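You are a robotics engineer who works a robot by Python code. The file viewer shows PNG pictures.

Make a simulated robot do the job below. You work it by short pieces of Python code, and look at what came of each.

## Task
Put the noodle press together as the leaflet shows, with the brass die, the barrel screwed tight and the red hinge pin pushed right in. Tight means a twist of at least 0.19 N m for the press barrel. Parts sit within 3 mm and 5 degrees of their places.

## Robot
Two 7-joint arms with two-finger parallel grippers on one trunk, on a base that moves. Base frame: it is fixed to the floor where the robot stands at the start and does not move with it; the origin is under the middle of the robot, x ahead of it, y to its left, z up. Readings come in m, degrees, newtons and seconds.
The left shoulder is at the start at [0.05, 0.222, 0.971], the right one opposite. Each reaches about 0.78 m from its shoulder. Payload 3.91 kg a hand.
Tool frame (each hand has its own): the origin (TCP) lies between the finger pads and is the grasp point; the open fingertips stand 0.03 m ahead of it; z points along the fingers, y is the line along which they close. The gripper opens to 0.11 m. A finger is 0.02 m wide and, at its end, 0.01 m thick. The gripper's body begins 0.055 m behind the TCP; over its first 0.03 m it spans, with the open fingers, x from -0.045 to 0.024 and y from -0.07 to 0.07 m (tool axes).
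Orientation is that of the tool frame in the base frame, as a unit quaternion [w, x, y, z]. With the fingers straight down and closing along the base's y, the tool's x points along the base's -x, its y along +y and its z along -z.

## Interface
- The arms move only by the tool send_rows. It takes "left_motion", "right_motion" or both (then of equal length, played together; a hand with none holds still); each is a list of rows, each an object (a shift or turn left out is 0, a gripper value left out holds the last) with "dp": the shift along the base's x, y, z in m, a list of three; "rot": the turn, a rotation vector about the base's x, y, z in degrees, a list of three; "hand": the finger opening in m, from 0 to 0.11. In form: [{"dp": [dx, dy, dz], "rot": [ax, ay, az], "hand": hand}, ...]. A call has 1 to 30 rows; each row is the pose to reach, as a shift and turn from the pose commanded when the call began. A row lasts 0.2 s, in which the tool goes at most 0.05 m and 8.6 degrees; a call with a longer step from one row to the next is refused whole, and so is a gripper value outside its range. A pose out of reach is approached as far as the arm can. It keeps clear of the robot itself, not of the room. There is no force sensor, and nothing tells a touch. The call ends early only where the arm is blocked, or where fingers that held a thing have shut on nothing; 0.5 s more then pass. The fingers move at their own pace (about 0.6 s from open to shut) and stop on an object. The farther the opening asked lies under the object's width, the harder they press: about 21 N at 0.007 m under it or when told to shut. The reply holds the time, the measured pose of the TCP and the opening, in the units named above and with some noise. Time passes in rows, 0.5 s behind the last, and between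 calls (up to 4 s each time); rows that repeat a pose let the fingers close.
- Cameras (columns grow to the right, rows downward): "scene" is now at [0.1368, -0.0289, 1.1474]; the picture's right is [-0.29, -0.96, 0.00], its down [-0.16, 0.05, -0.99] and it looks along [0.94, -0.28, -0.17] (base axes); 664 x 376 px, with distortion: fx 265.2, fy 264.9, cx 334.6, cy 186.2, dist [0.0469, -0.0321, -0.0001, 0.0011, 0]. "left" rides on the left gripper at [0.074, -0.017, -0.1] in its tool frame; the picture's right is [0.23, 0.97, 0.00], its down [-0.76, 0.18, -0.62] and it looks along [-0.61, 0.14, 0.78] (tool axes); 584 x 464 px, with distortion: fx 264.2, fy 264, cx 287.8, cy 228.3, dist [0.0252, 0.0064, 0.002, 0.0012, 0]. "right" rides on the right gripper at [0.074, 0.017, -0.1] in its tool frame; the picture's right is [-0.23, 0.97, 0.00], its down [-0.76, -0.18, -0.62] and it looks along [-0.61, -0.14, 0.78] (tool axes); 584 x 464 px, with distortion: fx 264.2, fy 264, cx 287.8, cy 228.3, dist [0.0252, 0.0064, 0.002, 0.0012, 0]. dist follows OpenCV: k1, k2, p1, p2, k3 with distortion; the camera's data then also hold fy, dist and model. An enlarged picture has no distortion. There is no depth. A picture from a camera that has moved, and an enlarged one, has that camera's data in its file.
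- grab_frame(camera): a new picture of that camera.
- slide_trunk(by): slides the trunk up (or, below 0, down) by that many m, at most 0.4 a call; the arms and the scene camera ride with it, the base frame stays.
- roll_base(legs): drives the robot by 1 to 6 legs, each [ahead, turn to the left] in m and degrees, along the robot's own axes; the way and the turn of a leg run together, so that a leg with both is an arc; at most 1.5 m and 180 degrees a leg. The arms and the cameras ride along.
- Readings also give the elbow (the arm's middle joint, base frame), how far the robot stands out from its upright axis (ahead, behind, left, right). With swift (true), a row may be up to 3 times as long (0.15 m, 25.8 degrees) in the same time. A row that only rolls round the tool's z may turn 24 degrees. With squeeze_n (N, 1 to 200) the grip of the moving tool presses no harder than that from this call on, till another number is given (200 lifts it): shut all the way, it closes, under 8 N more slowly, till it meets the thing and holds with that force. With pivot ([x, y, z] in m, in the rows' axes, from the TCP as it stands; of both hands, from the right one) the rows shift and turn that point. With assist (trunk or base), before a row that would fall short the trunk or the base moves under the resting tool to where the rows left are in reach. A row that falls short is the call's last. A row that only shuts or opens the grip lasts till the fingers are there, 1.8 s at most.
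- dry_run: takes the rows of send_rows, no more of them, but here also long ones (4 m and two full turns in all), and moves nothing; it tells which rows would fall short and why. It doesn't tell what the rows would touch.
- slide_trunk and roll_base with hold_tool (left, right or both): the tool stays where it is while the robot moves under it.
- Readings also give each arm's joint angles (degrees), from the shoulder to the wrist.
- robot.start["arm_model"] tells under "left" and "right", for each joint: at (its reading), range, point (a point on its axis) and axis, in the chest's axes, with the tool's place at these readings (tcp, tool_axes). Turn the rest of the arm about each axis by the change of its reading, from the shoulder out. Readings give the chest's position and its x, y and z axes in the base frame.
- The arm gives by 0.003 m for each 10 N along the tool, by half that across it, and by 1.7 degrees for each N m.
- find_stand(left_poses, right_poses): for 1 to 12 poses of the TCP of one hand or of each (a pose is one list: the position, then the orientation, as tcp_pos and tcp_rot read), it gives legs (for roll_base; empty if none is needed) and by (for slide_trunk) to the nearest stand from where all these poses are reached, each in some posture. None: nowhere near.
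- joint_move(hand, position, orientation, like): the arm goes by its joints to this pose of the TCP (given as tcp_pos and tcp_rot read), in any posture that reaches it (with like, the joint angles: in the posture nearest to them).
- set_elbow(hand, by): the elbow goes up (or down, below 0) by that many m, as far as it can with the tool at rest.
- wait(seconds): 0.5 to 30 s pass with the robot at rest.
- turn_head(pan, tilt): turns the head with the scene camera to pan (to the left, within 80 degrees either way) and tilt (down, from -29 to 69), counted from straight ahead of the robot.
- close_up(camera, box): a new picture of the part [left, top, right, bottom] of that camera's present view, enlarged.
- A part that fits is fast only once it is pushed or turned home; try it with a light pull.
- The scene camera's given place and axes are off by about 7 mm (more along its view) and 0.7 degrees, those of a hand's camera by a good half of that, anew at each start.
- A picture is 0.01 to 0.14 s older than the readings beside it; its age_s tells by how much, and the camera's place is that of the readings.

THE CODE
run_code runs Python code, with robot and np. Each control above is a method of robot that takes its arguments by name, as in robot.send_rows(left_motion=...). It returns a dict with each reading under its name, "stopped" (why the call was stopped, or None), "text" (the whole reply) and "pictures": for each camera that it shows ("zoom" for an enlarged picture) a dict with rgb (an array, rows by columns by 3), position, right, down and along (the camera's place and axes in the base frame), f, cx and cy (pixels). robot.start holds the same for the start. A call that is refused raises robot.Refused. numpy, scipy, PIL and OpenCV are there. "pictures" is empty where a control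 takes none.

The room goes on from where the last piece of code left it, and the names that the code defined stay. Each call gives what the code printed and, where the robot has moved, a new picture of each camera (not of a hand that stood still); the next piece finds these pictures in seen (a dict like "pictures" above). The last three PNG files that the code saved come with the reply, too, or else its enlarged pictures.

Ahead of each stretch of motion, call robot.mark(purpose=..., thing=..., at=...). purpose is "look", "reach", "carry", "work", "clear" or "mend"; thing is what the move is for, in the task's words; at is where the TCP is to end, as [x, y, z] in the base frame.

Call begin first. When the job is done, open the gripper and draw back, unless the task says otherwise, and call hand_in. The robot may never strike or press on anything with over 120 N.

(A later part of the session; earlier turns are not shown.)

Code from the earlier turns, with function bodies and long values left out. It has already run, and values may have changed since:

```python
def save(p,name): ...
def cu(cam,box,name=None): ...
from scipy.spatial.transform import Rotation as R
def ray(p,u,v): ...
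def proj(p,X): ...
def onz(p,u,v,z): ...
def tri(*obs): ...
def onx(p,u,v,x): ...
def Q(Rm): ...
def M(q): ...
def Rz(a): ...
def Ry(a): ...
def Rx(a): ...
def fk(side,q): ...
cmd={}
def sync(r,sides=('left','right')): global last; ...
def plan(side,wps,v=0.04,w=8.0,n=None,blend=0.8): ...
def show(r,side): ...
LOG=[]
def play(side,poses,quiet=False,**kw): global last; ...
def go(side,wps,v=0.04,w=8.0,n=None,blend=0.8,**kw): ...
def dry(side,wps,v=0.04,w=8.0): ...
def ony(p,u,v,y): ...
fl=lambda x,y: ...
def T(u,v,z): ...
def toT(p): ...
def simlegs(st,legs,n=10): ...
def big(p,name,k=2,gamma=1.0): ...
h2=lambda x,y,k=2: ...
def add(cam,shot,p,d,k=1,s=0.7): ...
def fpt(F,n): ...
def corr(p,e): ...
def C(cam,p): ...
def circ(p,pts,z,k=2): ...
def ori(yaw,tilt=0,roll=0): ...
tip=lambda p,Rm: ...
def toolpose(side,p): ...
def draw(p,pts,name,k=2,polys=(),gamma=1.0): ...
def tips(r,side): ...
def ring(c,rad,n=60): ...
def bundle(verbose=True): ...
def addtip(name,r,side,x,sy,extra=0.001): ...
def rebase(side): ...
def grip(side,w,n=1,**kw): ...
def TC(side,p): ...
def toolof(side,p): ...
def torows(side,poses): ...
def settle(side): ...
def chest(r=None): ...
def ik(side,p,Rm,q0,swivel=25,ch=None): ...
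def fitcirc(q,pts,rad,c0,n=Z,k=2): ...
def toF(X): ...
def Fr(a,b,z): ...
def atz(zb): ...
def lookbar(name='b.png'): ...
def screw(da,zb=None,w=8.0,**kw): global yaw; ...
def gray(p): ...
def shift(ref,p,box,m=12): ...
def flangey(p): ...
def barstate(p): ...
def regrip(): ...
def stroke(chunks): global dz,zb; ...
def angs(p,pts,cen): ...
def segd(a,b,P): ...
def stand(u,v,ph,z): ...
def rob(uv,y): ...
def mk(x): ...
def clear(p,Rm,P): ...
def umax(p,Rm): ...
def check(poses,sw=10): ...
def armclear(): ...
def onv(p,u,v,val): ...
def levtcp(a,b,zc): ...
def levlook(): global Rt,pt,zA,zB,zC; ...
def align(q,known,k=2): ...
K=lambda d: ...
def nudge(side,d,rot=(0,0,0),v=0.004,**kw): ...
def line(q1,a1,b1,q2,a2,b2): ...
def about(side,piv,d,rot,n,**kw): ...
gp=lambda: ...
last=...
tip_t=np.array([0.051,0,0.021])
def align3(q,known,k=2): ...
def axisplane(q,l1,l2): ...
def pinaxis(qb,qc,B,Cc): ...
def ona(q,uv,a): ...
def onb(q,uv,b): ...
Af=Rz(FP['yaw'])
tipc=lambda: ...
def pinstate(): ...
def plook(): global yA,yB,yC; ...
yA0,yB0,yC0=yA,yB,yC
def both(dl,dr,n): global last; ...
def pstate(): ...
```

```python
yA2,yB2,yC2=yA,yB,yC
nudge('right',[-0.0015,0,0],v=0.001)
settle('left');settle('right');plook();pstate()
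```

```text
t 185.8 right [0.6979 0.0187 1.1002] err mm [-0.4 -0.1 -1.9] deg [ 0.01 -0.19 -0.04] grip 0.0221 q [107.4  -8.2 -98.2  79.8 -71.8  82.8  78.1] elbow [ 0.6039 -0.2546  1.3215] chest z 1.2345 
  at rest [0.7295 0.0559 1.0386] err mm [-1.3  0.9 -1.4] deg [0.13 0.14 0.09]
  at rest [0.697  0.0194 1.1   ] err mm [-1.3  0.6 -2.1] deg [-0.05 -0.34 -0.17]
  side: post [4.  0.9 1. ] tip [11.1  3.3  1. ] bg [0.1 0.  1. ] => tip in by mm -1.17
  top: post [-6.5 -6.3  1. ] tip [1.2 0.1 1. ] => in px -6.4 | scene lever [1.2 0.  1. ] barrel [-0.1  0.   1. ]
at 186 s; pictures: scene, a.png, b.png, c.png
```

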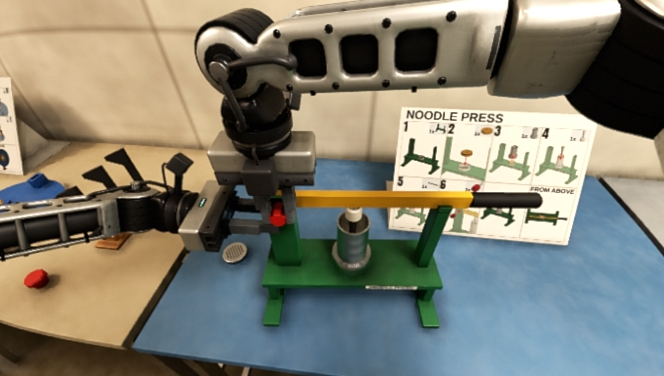

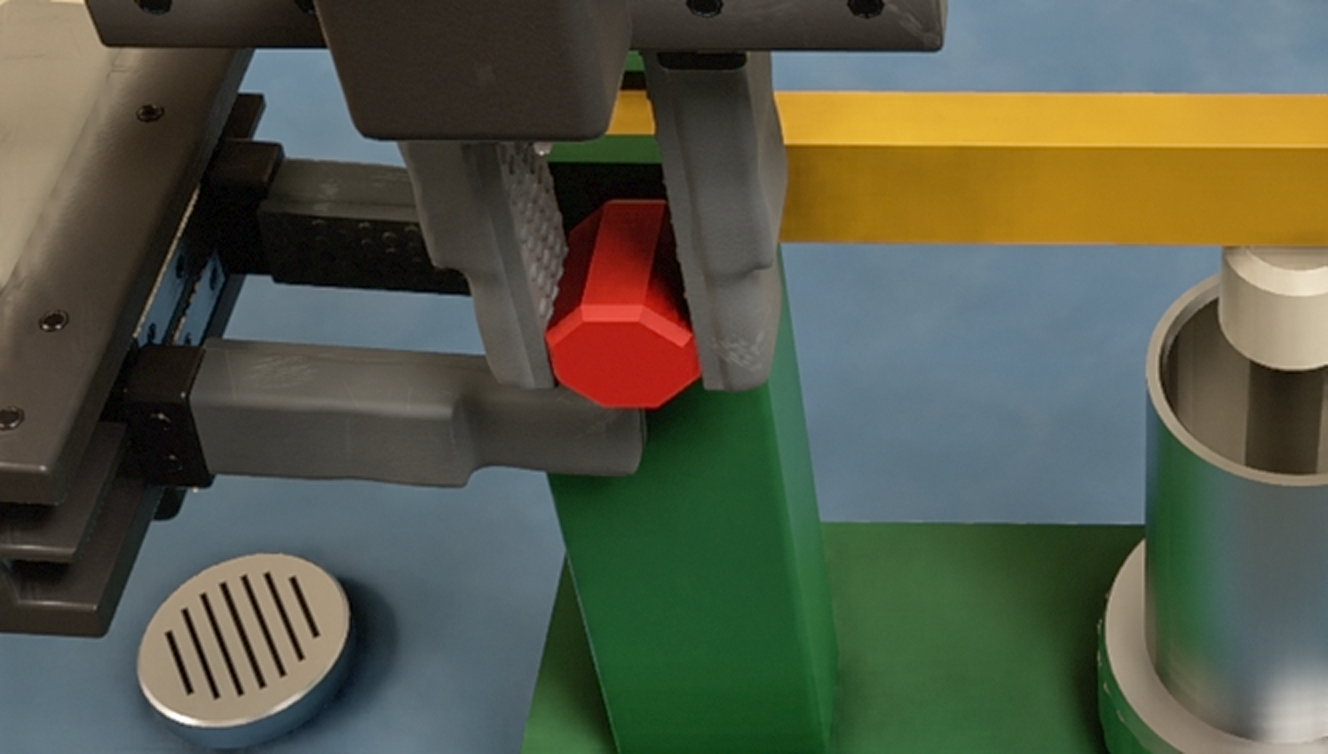

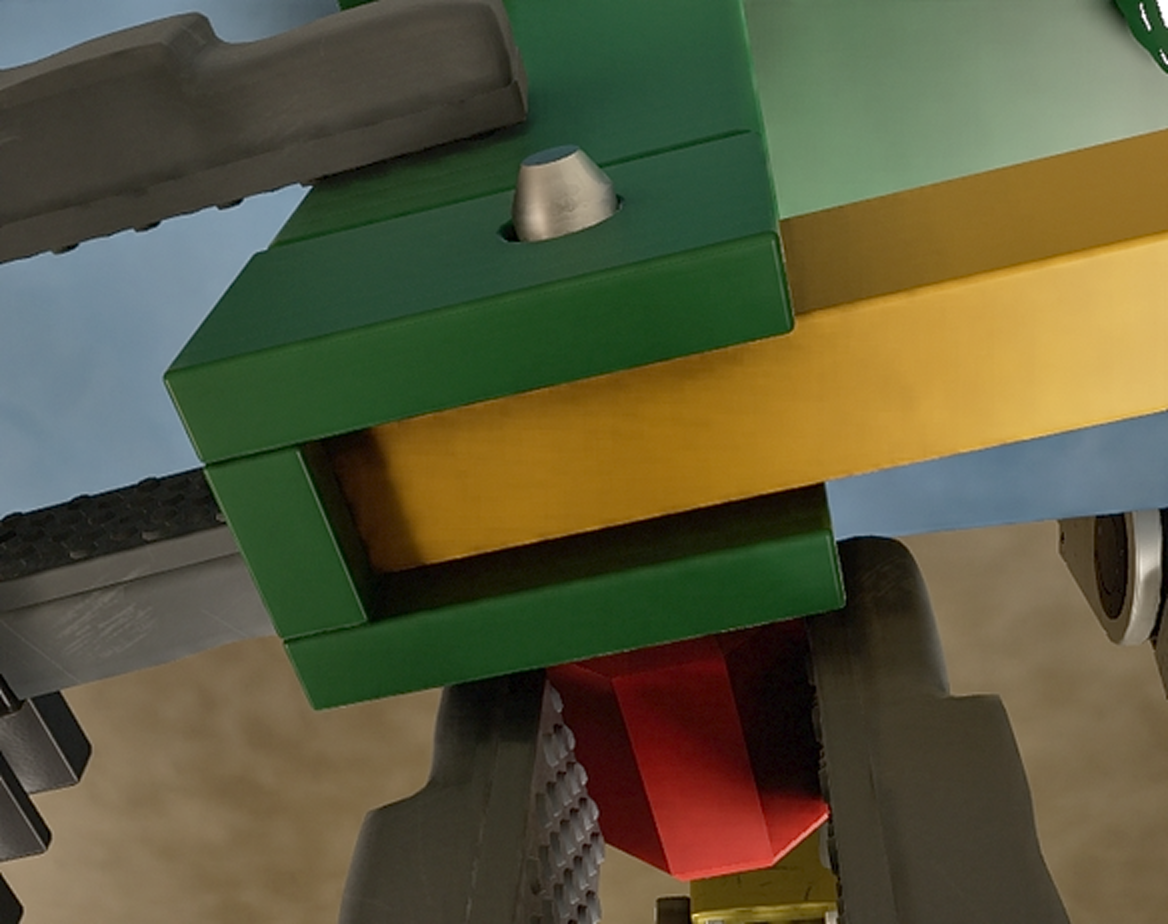

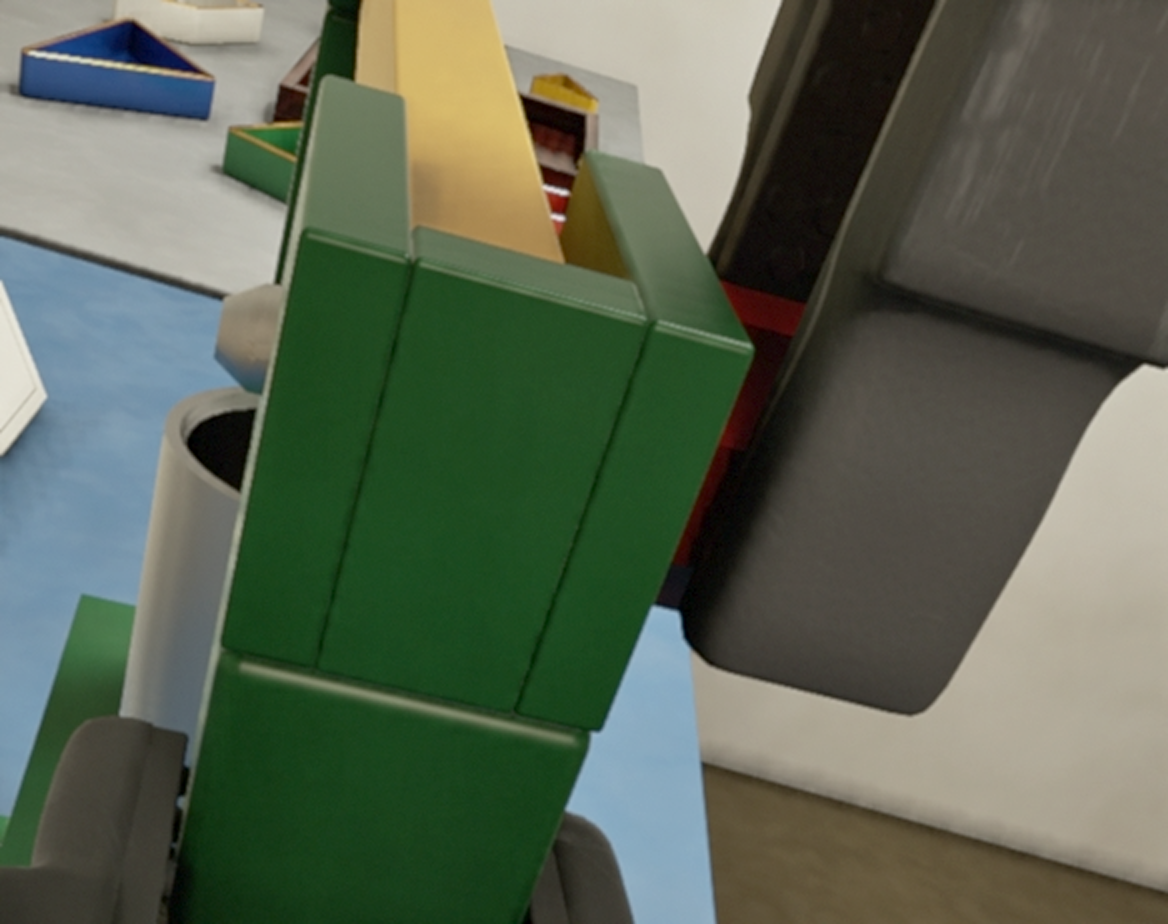

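```python
robot.mark(purpose='work',thing='red hinge pin',at=[float(x) for x in cmd['right'][0]+Af@np.array([0.0048,0.0002,0])])
nudge('right',[0.0048,0.0002,0],v=0.0012)
settle('left');settle('right');plook();pstate()
big(cu('scene',[515,195,575,235]),'a.png')
```

```text
t 187.2 right [0.7004 0.0189 1.1016] err mm [-2.7  0.1 -0.5] deg [-0.22  0.05 -0.16] grip 0.0221 q [107.3  -8.7 -98.2  78.5 -71.5  83.3  77.2] elbow [ 0.6058 -0.2517  1.3182] chest z 1.2345 
  at rest [0.7295 0.0559 1.0386] err mm [-1.3  0.9 -1.4] deg [0.12 0.13 0.08]
  at rest [0.6988 0.0193 1.1019] err mm [-4.3  0.5 -0.2] deg [-0.16  0.01 -0.23]
  side: post [3.9 0.9 1. ] tip [-5.3 -1.7  1. ] bg [-0.   0.1  1. ] => tip in by mm 1.2
  top: post [2.  9.5 1. ] tip [1.2 0.1 1. ] => in px 9.3 | scene lever [ 0.4 -0.2  1. ] barrel [-0.5 -0.2  1. ]
at 187 s; pictures: scene, b.png, c.png, a.png
```

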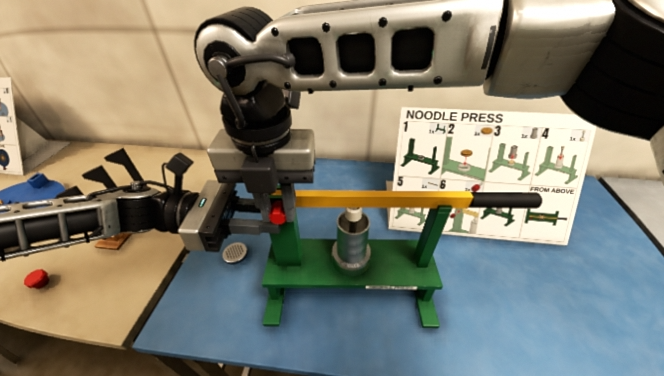

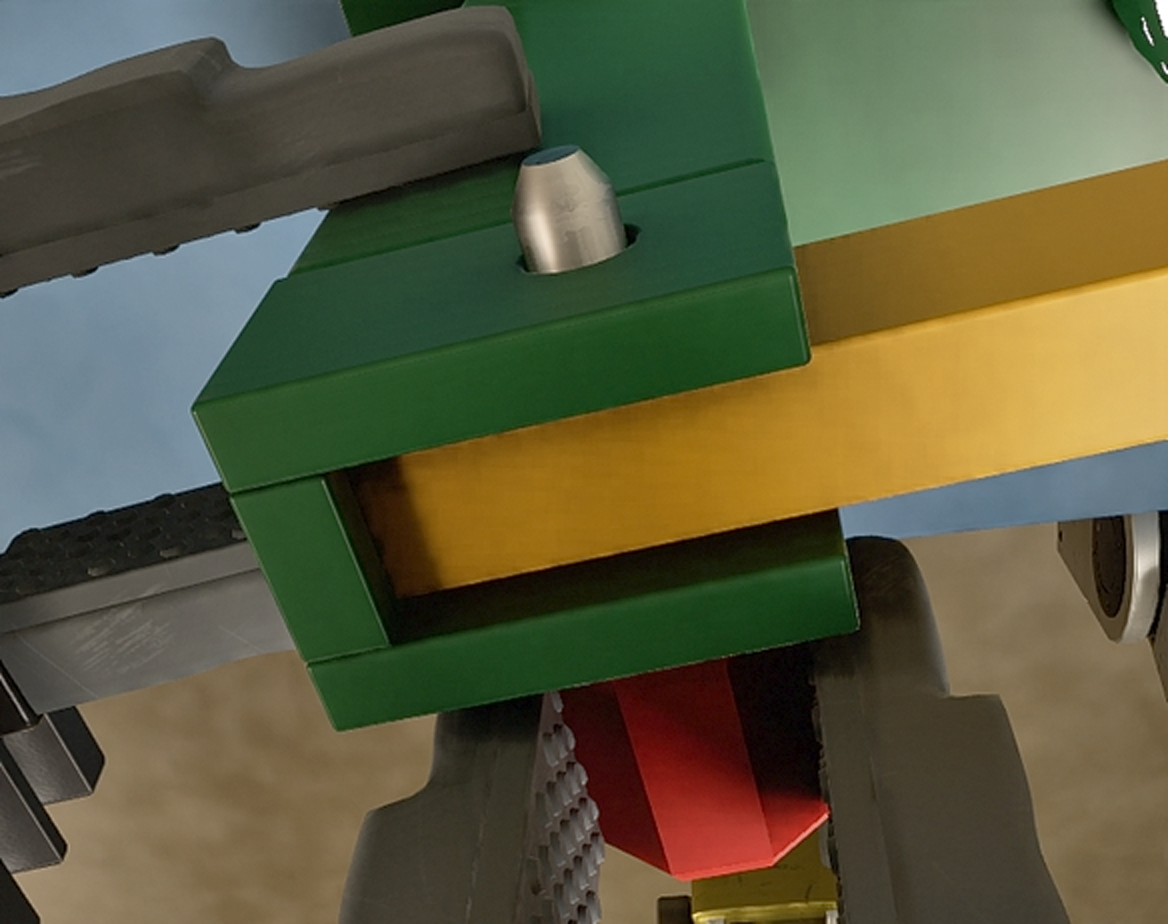

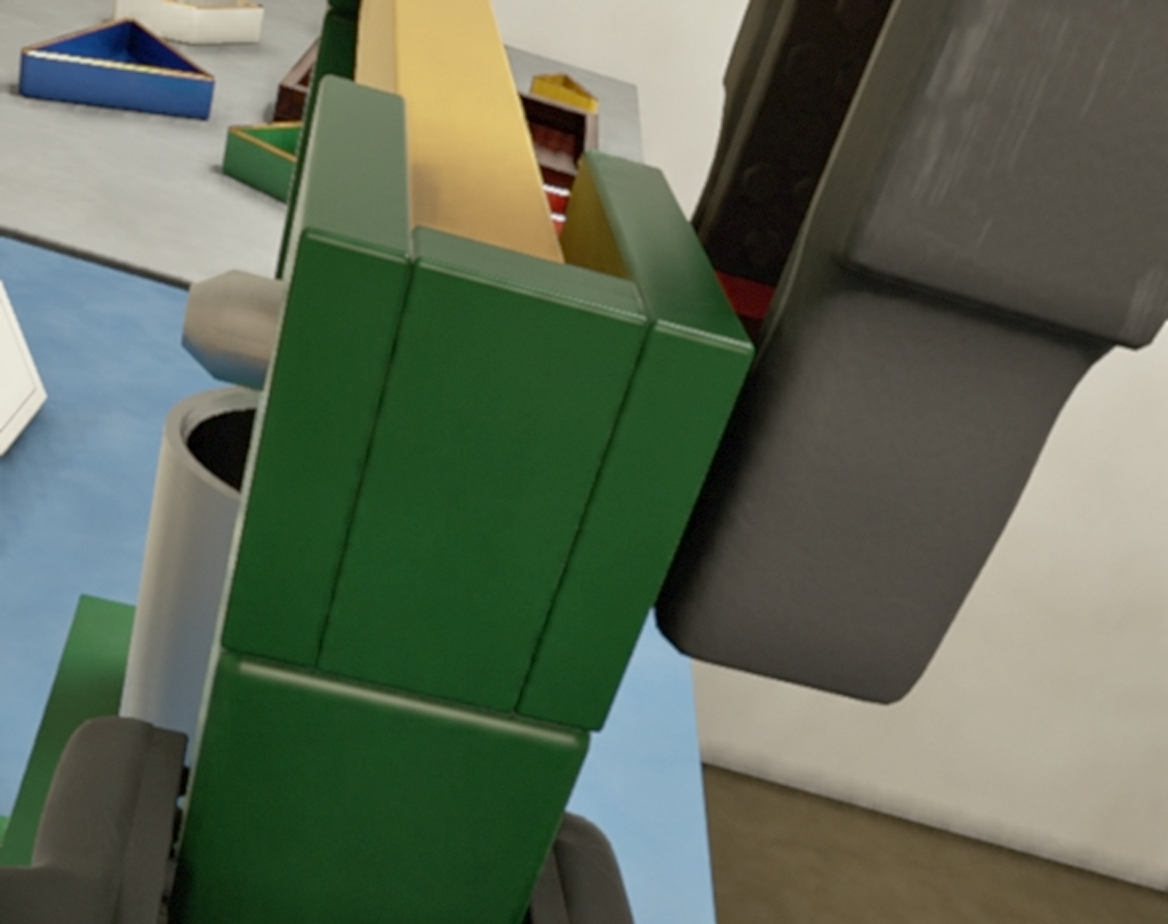

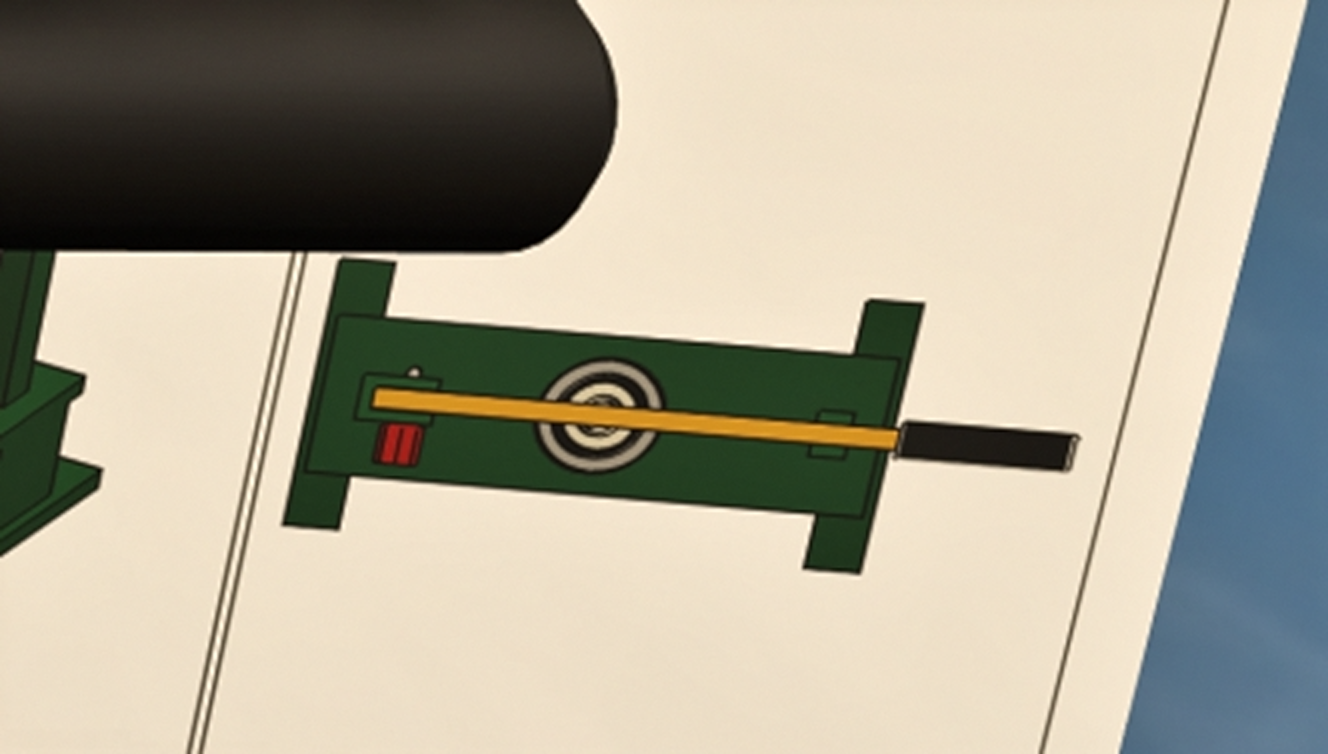

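```python
big(cu('scene',[522,210,542,224]),'a.png')
big(cu('scene',[444,204,472,224]),'b.png')
zp=cu('scene',[262,192,300,230]);big(zp,'c.png',gamma=0.6)
```

```text
at 187 s; pictures: a.png, b.png, c.png
```

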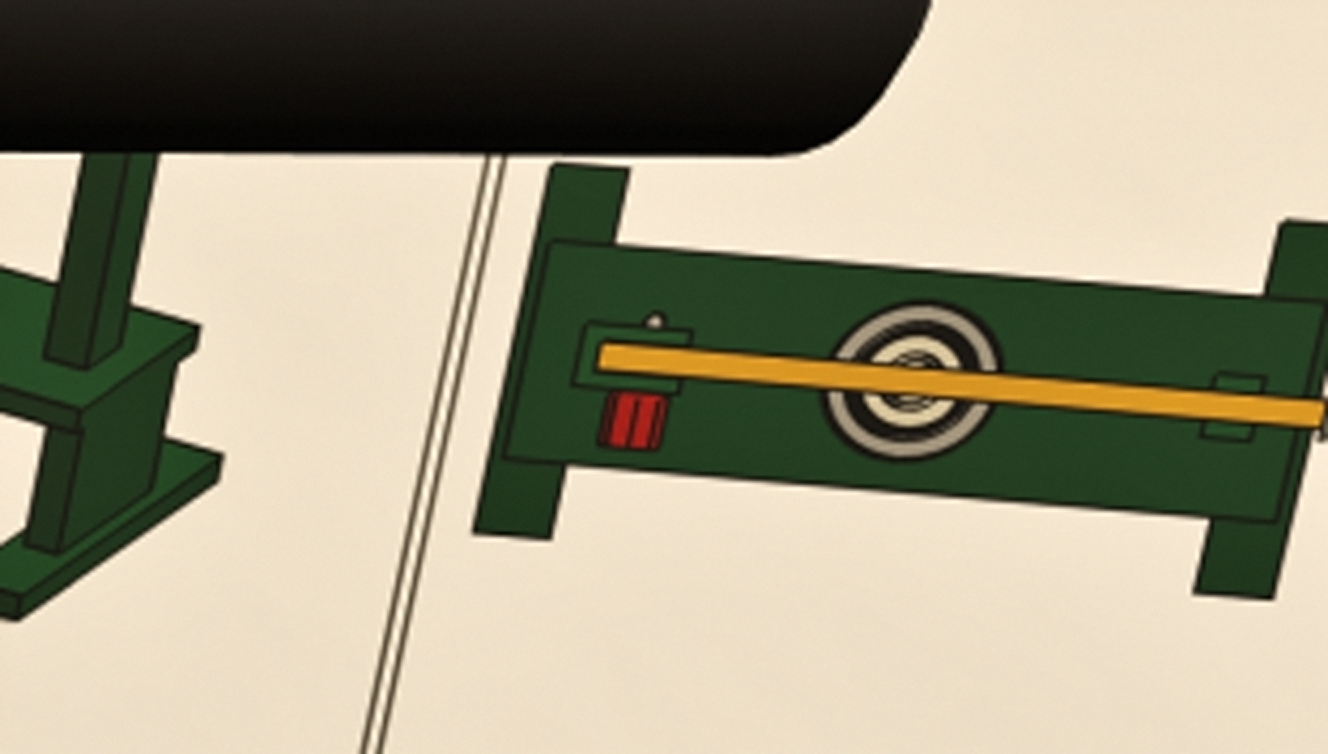

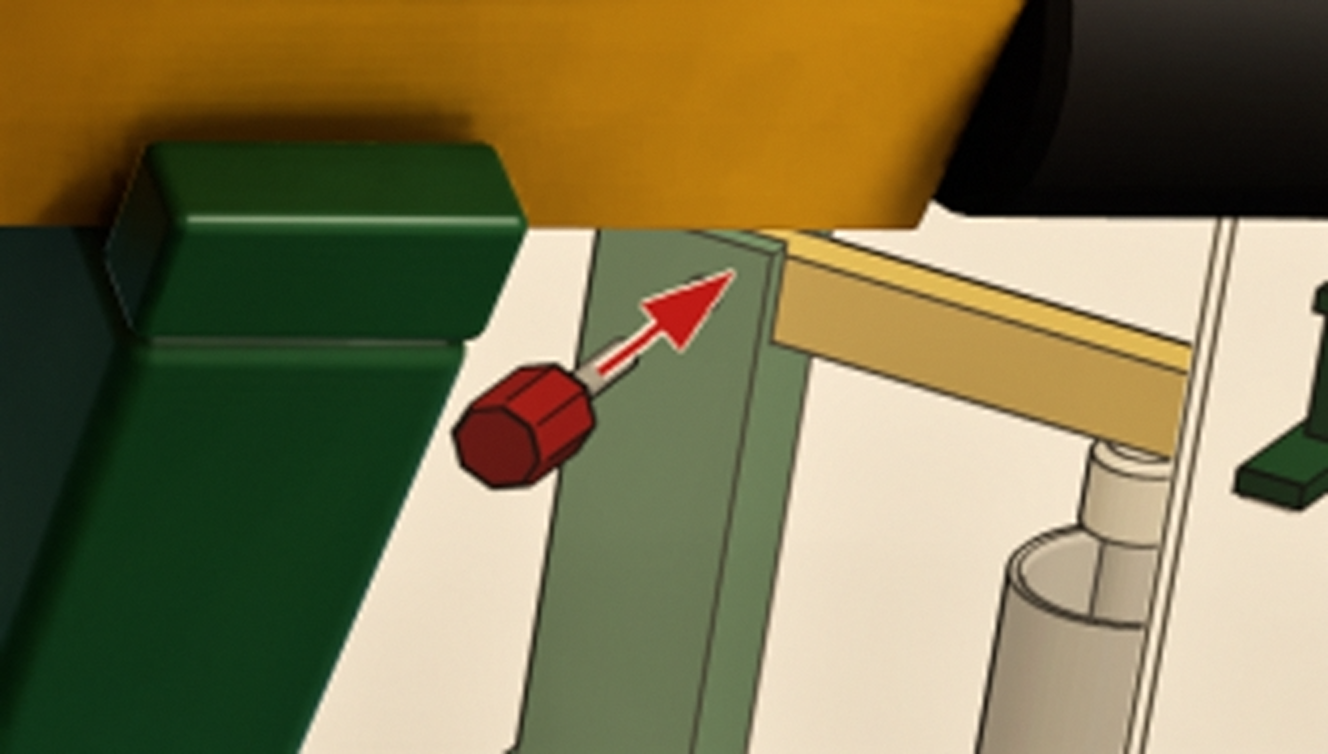

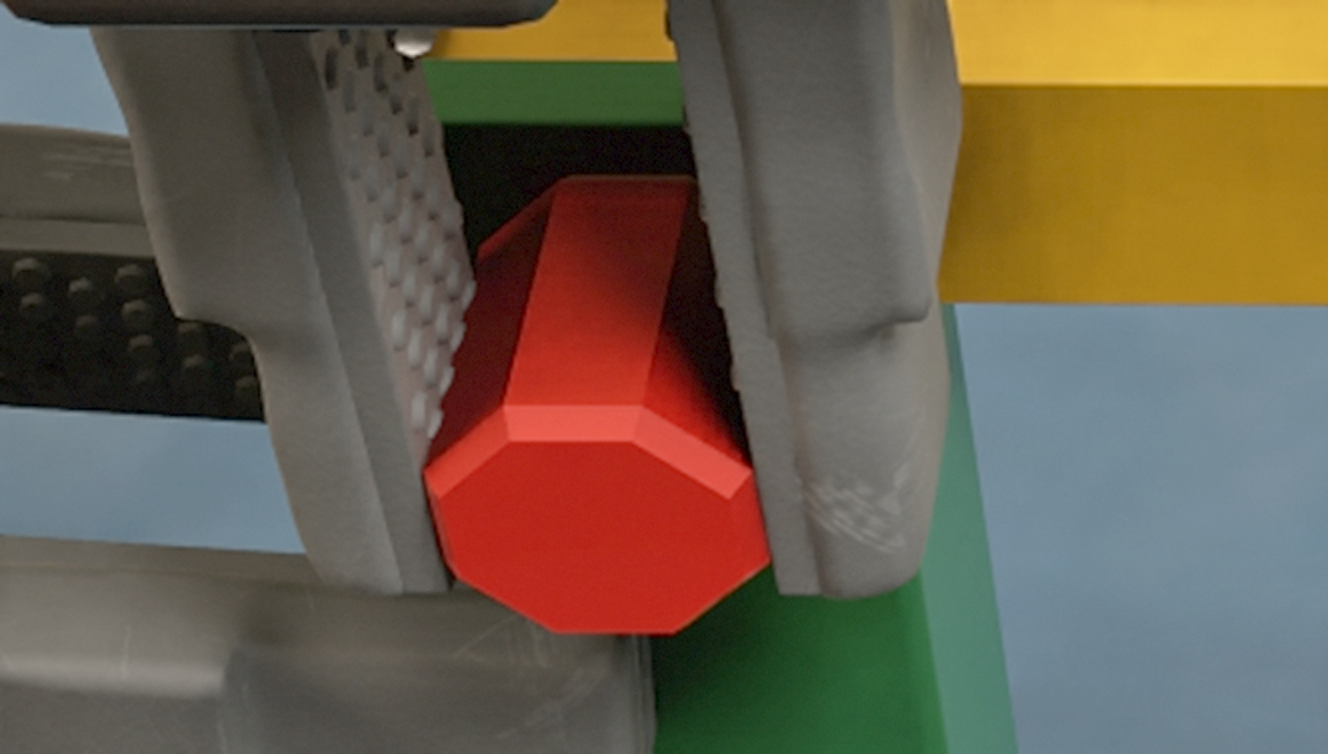

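```python
print(tip_t,toF(cmd['right'][0]+cmd['right'][1]@tip_t))
p0,R0_,h0=cmd['right'];piv=p0+R0_@tip_t
tw=[]
for s_ in (0.1,0.3,0.5,0.7,0.9,1.0):
    Q_=R.from_rotvec(Af@np.array([22.5*s_,0,0]),degrees=True).as_matrix()
    tw.append((piv+Q_@(p0-piv)+Af@np.array([-0.0007,0,-0.0002])*s_,Q_@R0_,h0))
print(toF(tw[-1][0]))
print(robot.dry_run(right_motion=torows('right',tw))['text'])
# pin axis in the tool frame, from the side picture and the fingertip
print(onb(yC,(186,320),0.110),onb(yC,(790,680),0.122),onb(yC,(790,680),0.130))
```

```text
[0.051 0.    0.021] [0.0256 0.1087 1.0816]
[-0.0263  0.1008  1.1003]
every row is in reach
[0.022 0.11  1.079] [-0.0322  0.122   1.0669] [-0.0289  0.13    1.0706]
at 187 s; pictures: scene
```

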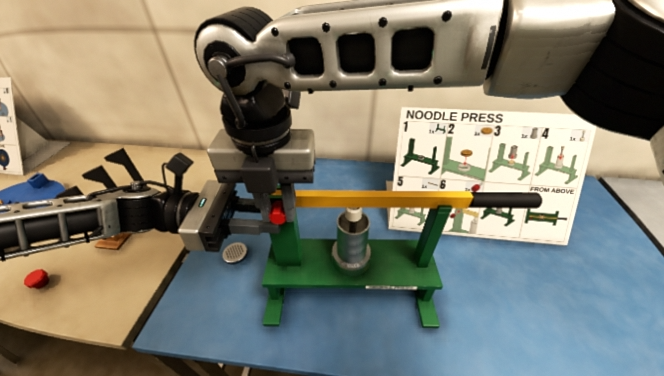

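```python
piv=p0+R0_@np.array([0.051,0,0.022]);tw=[]
for s_ in (0.1,0.3,0.5,0.7,0.9,1.0):
    Q_=R.from_rotvec(Af@np.array([22.5*s_,0,0]),degrees=True).as_matrix()
    tw.append((piv+Q_@(p0-piv)+Af@np.array([-0.001,0,-0.0002])*s_,Q_@R0_,h0))
robot.mark(purpose='work',thing='red hinge pin',at=[float(x) for x in tw[-1][0]])
play('right',tw)
settle('right');plook();pstate()
```

```text
t 188.7 right [0.6994 0.0111 1.1001] err mm [-2.4  0.5 -0.2] deg [-0.23  0.08  0.02] grip 0.0221 q [101.4   7.1 -95.   93.4 -74.2  64.1  76.5] elbow [ 0.6038 -0.334   1.2936] chest z 1.2348 
  at rest [0.6995 0.0124 1.1004] err mm [-2.3  1.8  0.2] deg [-0.28  0.03 -0.09]
  side: post [3.4 0.8 0.9] tip [-5.  -1.4  1. ] bg [-0.4  0.2  1. ] => tip in by mm 1.1
  top: post [11.5 16.9  0.8] tip [-1.1  0.7  1. ] => in px 16.2 | scene lever [ 20.  -20.    0.1] barrel [-0.3  0.4  1. ]
at 189 s; pictures: scene, right, a.png, b.png, c.png
```

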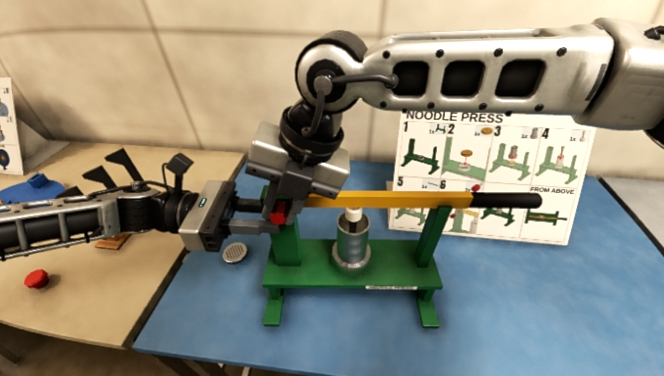

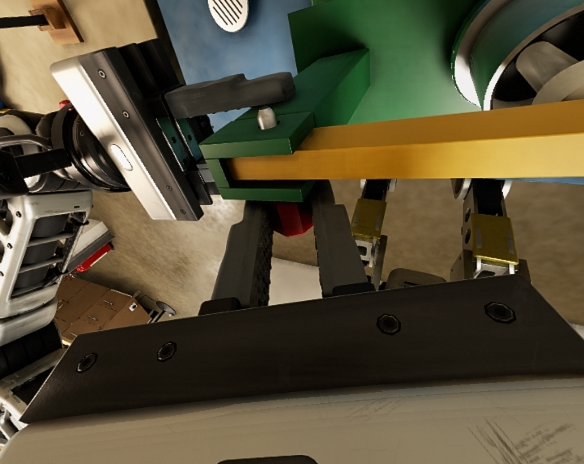

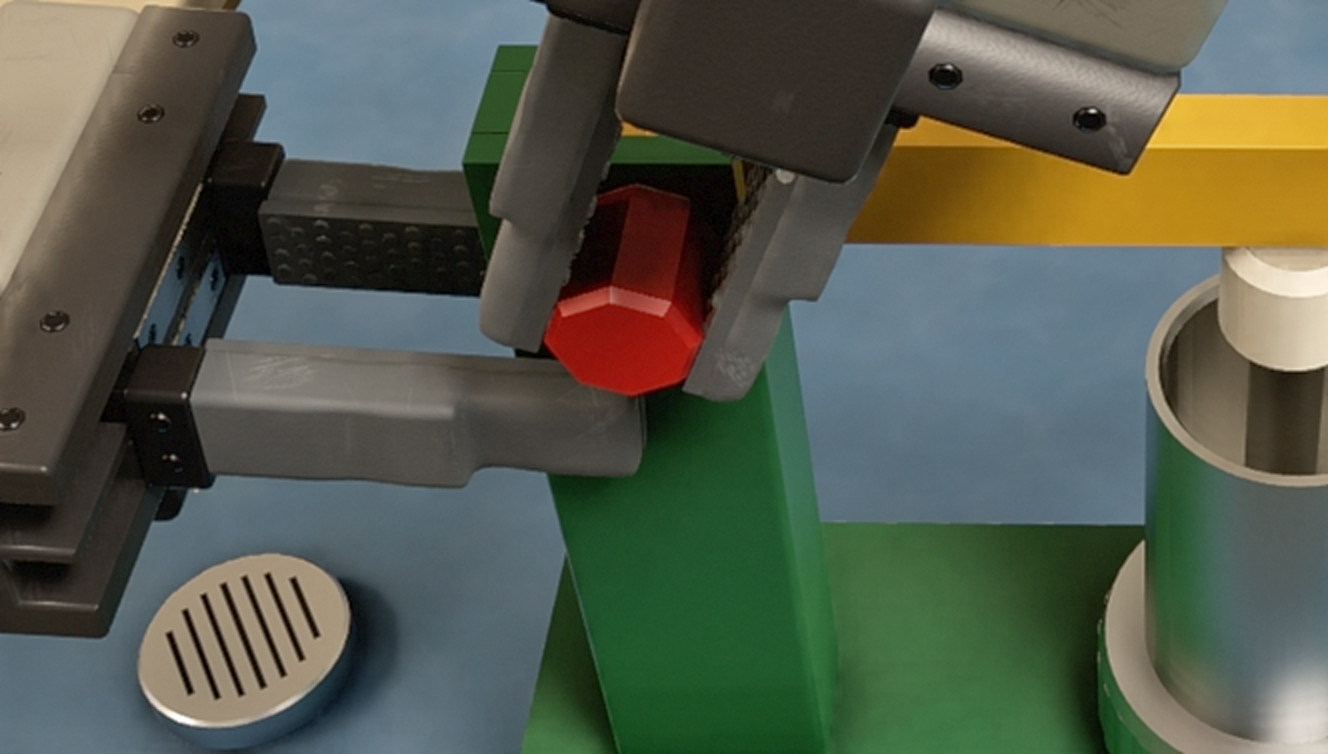

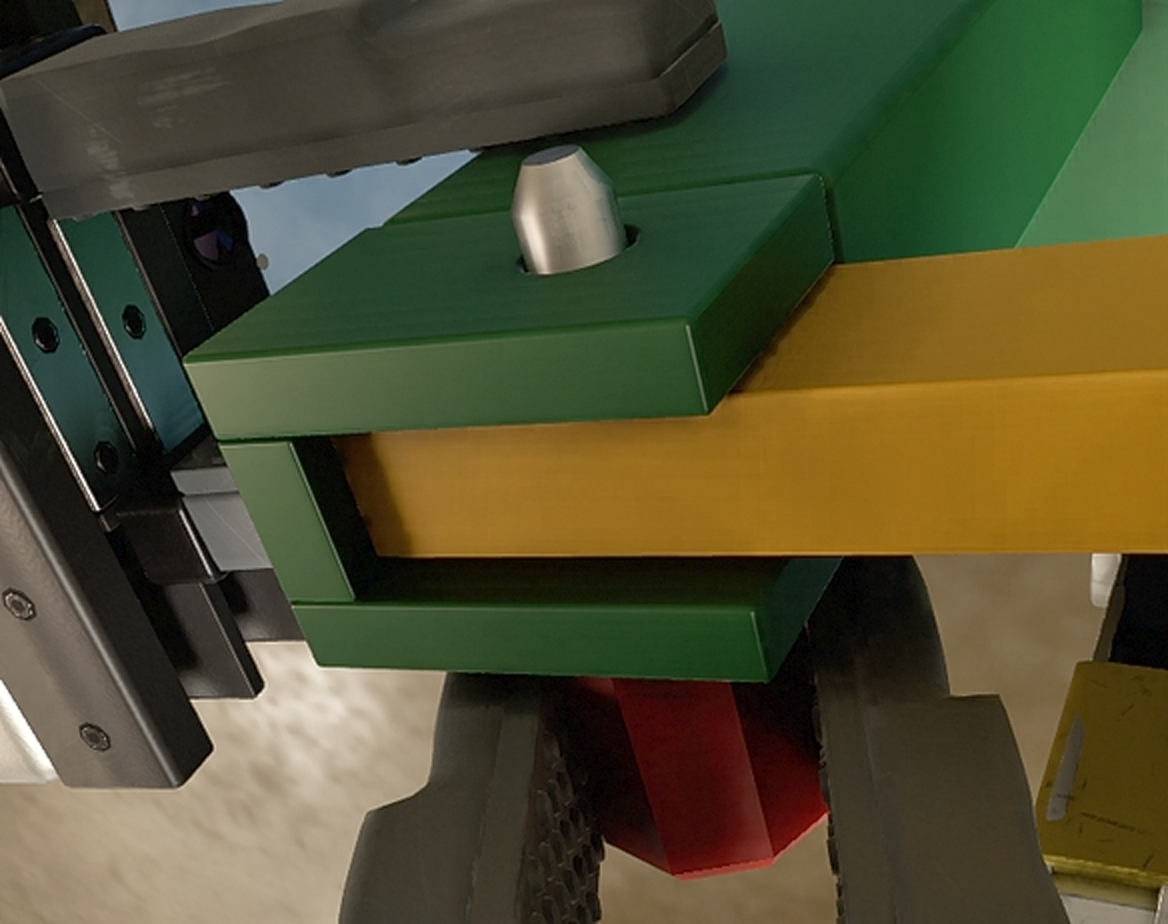

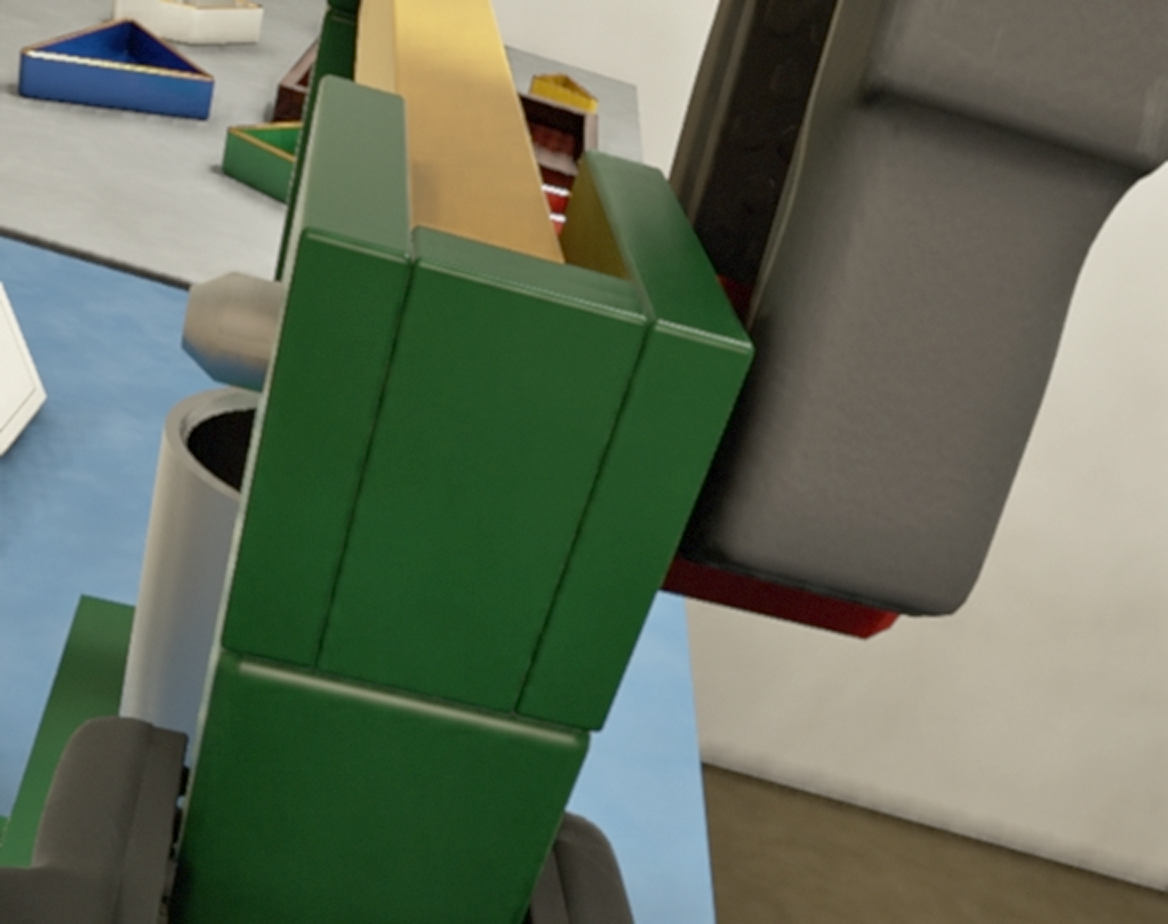

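```python
pr_end=Fr(-0.075,0.035,1.215);pl_end=Fr(-0.031,0.26,1.04)
robot.mark(purpose='clear',thing='red hinge pin',at=[float(x) for x in pr_end])
def play2(pl,pr):
    global last
    r=robot.send_rows(left_motion=torows('left',pl),right_motion=torows('right',pr));last=r;LOG.append(r)
    cmd['left']=list(pl[-1]);cmd['right']=list(pr[-1]);show(r,'left');show(r,'right')
    if r['stopped']: print(r['text']);sync(r,('left','right'))
    return r
play2([(cmd['left'][0],cmd['left'][1],w) for w in (0.036,0.052)],[(cmd['right'][0],cmd['right'][1],w) for w in (0.026,0.04)])
settle('right');plook();pstate()
```

```text
t 189.7 left [0.7305 0.0548 1.0404] err mm [-0.3 -0.2  0.4] deg [-0.07 -0.01  0.03] grip 0.0518 q [  60.1   70.4  -88.8  104.    -1.5   47.3 -117.5] elbow [0.5451 0.4252 1.1775] chest z 1.2348 
t 189.7 right [0.7007 0.0104 1.0989] err mm [-1.1 -0.2 -1.4] deg [ 0.25  0.2  -0.06] grip 0.0402 q [101.2   7.4 -94.9  93.5 -74.3  63.8  76.4] elbow [ 0.6045 -0.3352  1.2921] chest z 1.2348 
  at rest [0.7007 0.0125 1.1007] err mm [-1.1  1.9  0.4] deg [ 0.18  0.18 -0.11]
  side: post [ 1.2 -0.8  0.9] tip [-1.7 -1.1  0.8] bg [-1.2  0.2  1. ] => tip in by mm 0.37
  top: post [13.7 21.8  0.8] tip [-0.3 11.7  1. ] => in px 10.1 | scene lever [ 20.  -20.    0.2] barrel [-0.   0.6  1. ]
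at 190 s; pictures: scene, right, left, a.png, b.png, c.png
```

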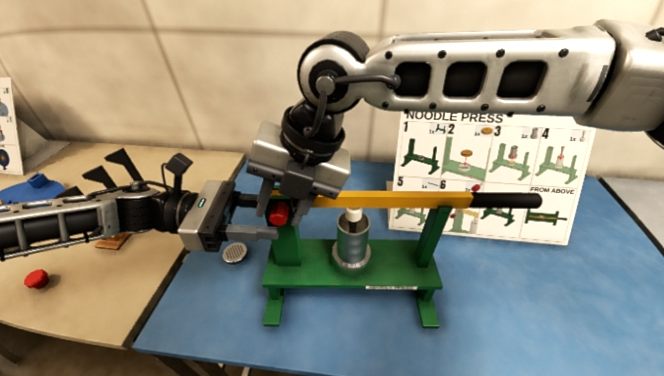

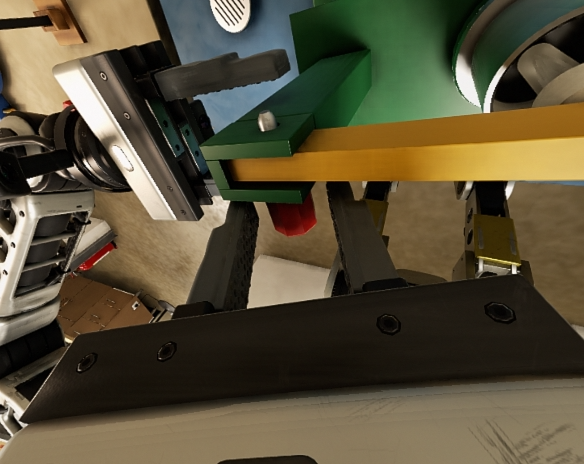

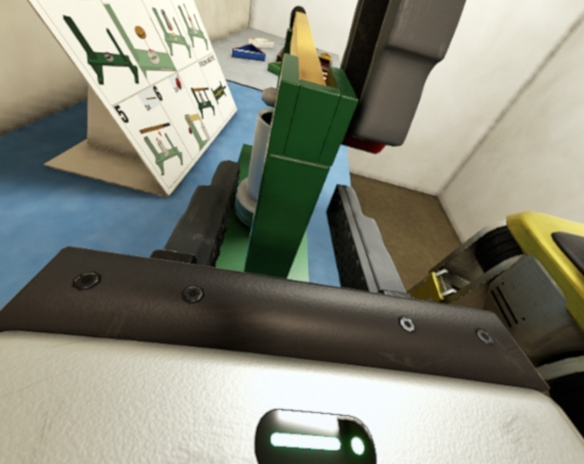

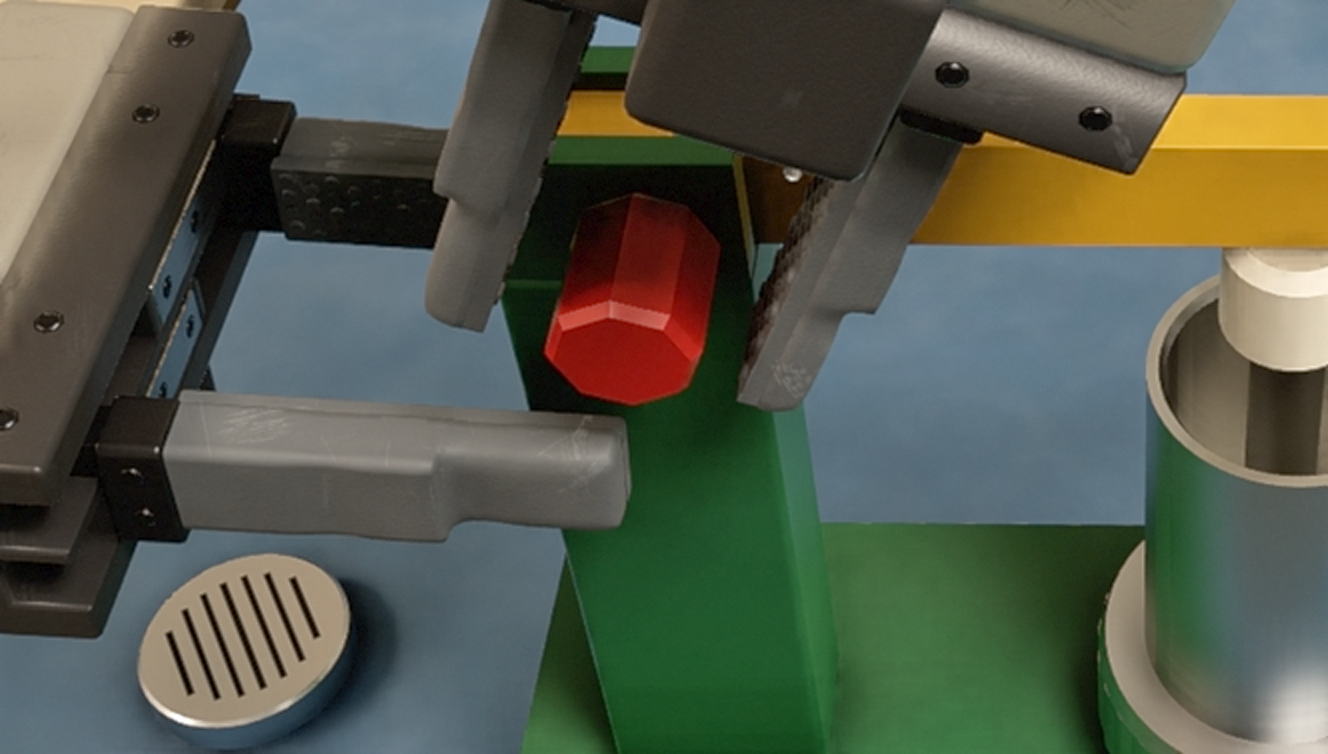

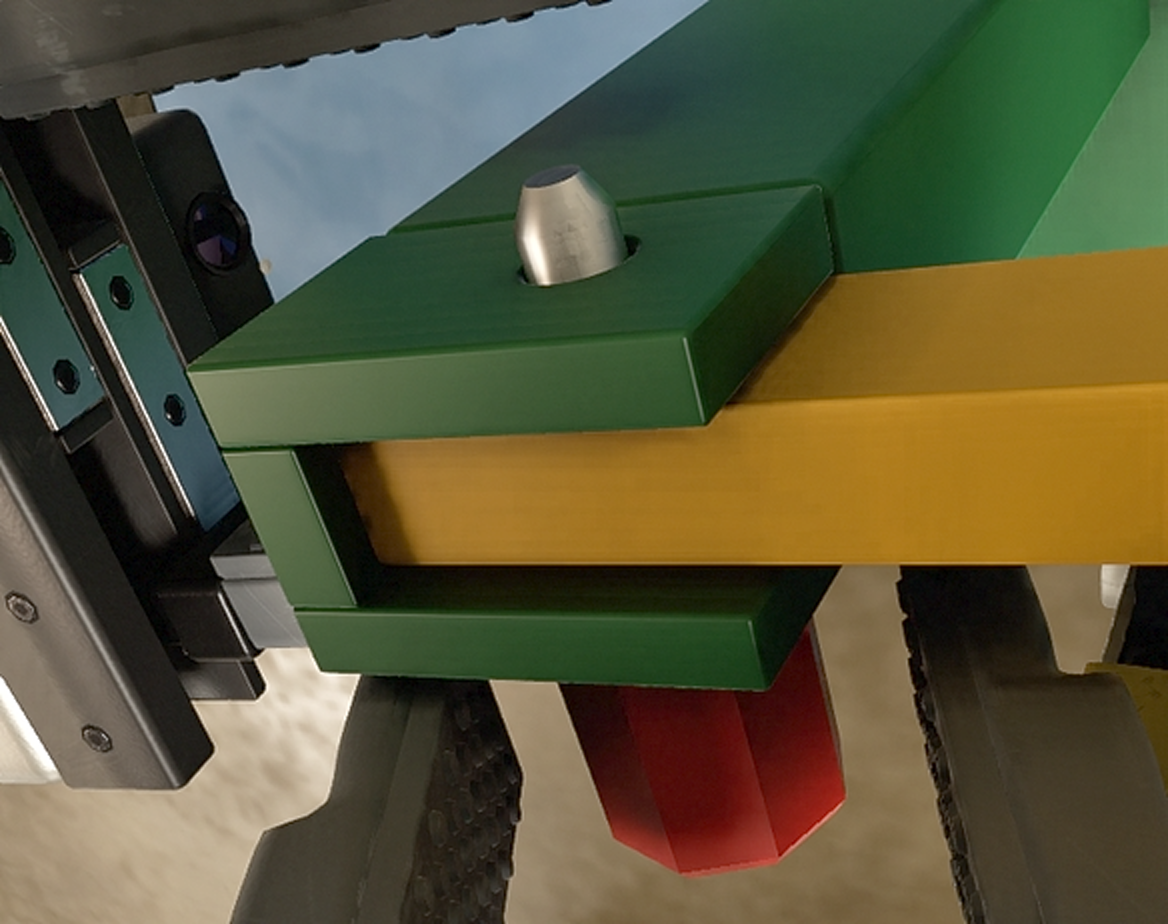

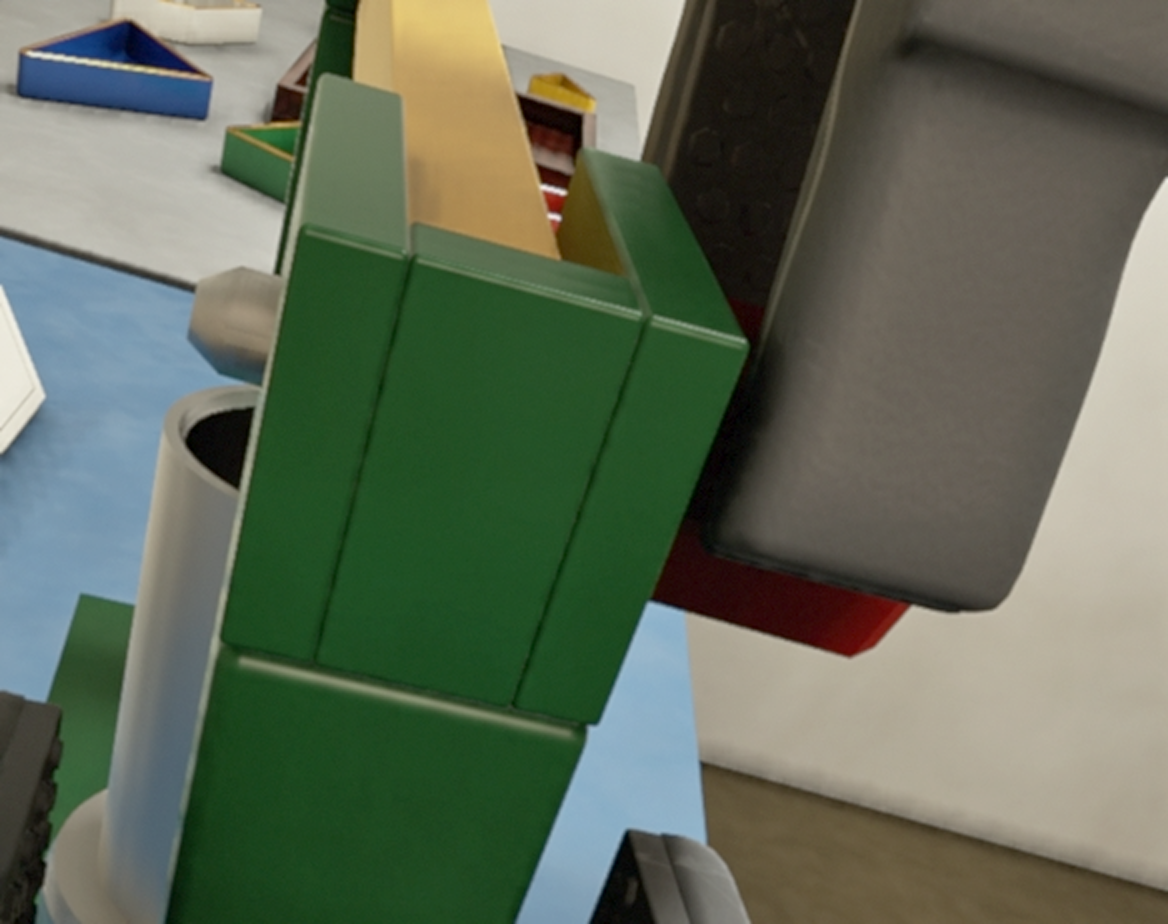

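```python
pr0,Rr0,_=cmd['right']
PR=plan('right',[(pr0-Rr0[:,2]*0.04+Af@np.array([-0.006,0,0]),None,0.045,0.025),(pr_end,None,0.06)],v=0.035,n=7)
PL=plan('left',[(Fr(0.0,0.195,1.04),None,0.06),(pl_end,None,0.06)],v=0.025,n=7)
for a_,b_ in zip(PL,PR): print(toF(a_[0]).round(3),toF(b_[0]).round(3))
d=robot.dry_run(left_motion=torows('left',PL),right_motion=torows('right',PR));print(d['text'])
if 'every row is in reach' in d['text']:
    robot.mark(purpose='clear',thing='noodle press',at=[float(x) for x in pr_end])
    play2(PL,PR)
    zf1=cu('left',[255,20,365,110]);big(zf1,'a.png',gamma=0.6)
    zf2=cu('scene',[240,160,560,340]);big(zf2,'b.png',gamma=0.8)
    print(toF(np.array(zf1['position'])),zf1['f'])
```

```text
[0.    0.156 1.04 ] [-0.028  0.097  1.109]
[0.    0.176 1.04 ] [-0.032  0.089  1.126]
[-0.003  0.196  1.04 ] [-0.038  0.08   1.145]
[-0.009  0.214  1.04 ] [-0.048  0.068  1.165]
[-0.018  0.233  1.04 ] [-0.059  0.055  1.185]
[-0.027  0.251  1.04 ] [-0.07   0.042  1.205]
[-0.031  0.26   1.04 ] [-0.075  0.035  1.215]
every row is in reach
t 191.7 left [0.7052 0.169  1.0386] err mm [ 1.  -1.3 -1.4] deg [-0.07  0.11 -0.08] grip 0.06 q [  54.9   84.7  -87.7   99.8   -0.3   65.7 -122.4] elbow [0.488  0.4554 1.2094] chest z 1.2348 
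t 191.7 right [ 0.6489 -0.0527  1.2133] err mm [-1.7 -0.1 -1.7] deg [-0.24 -0.33 -0.29] grip 0.0611 q [112.3  20.7 -84.3 105.6 -63.   74.8  79.8] elbow [ 0.5642 -0.3978  1.3484] chest z 1.2348 
[-0.0145  0.3528  1.1195] 1387.6
at 192 s; pictures: scene, right, left, a.png, b.png
```

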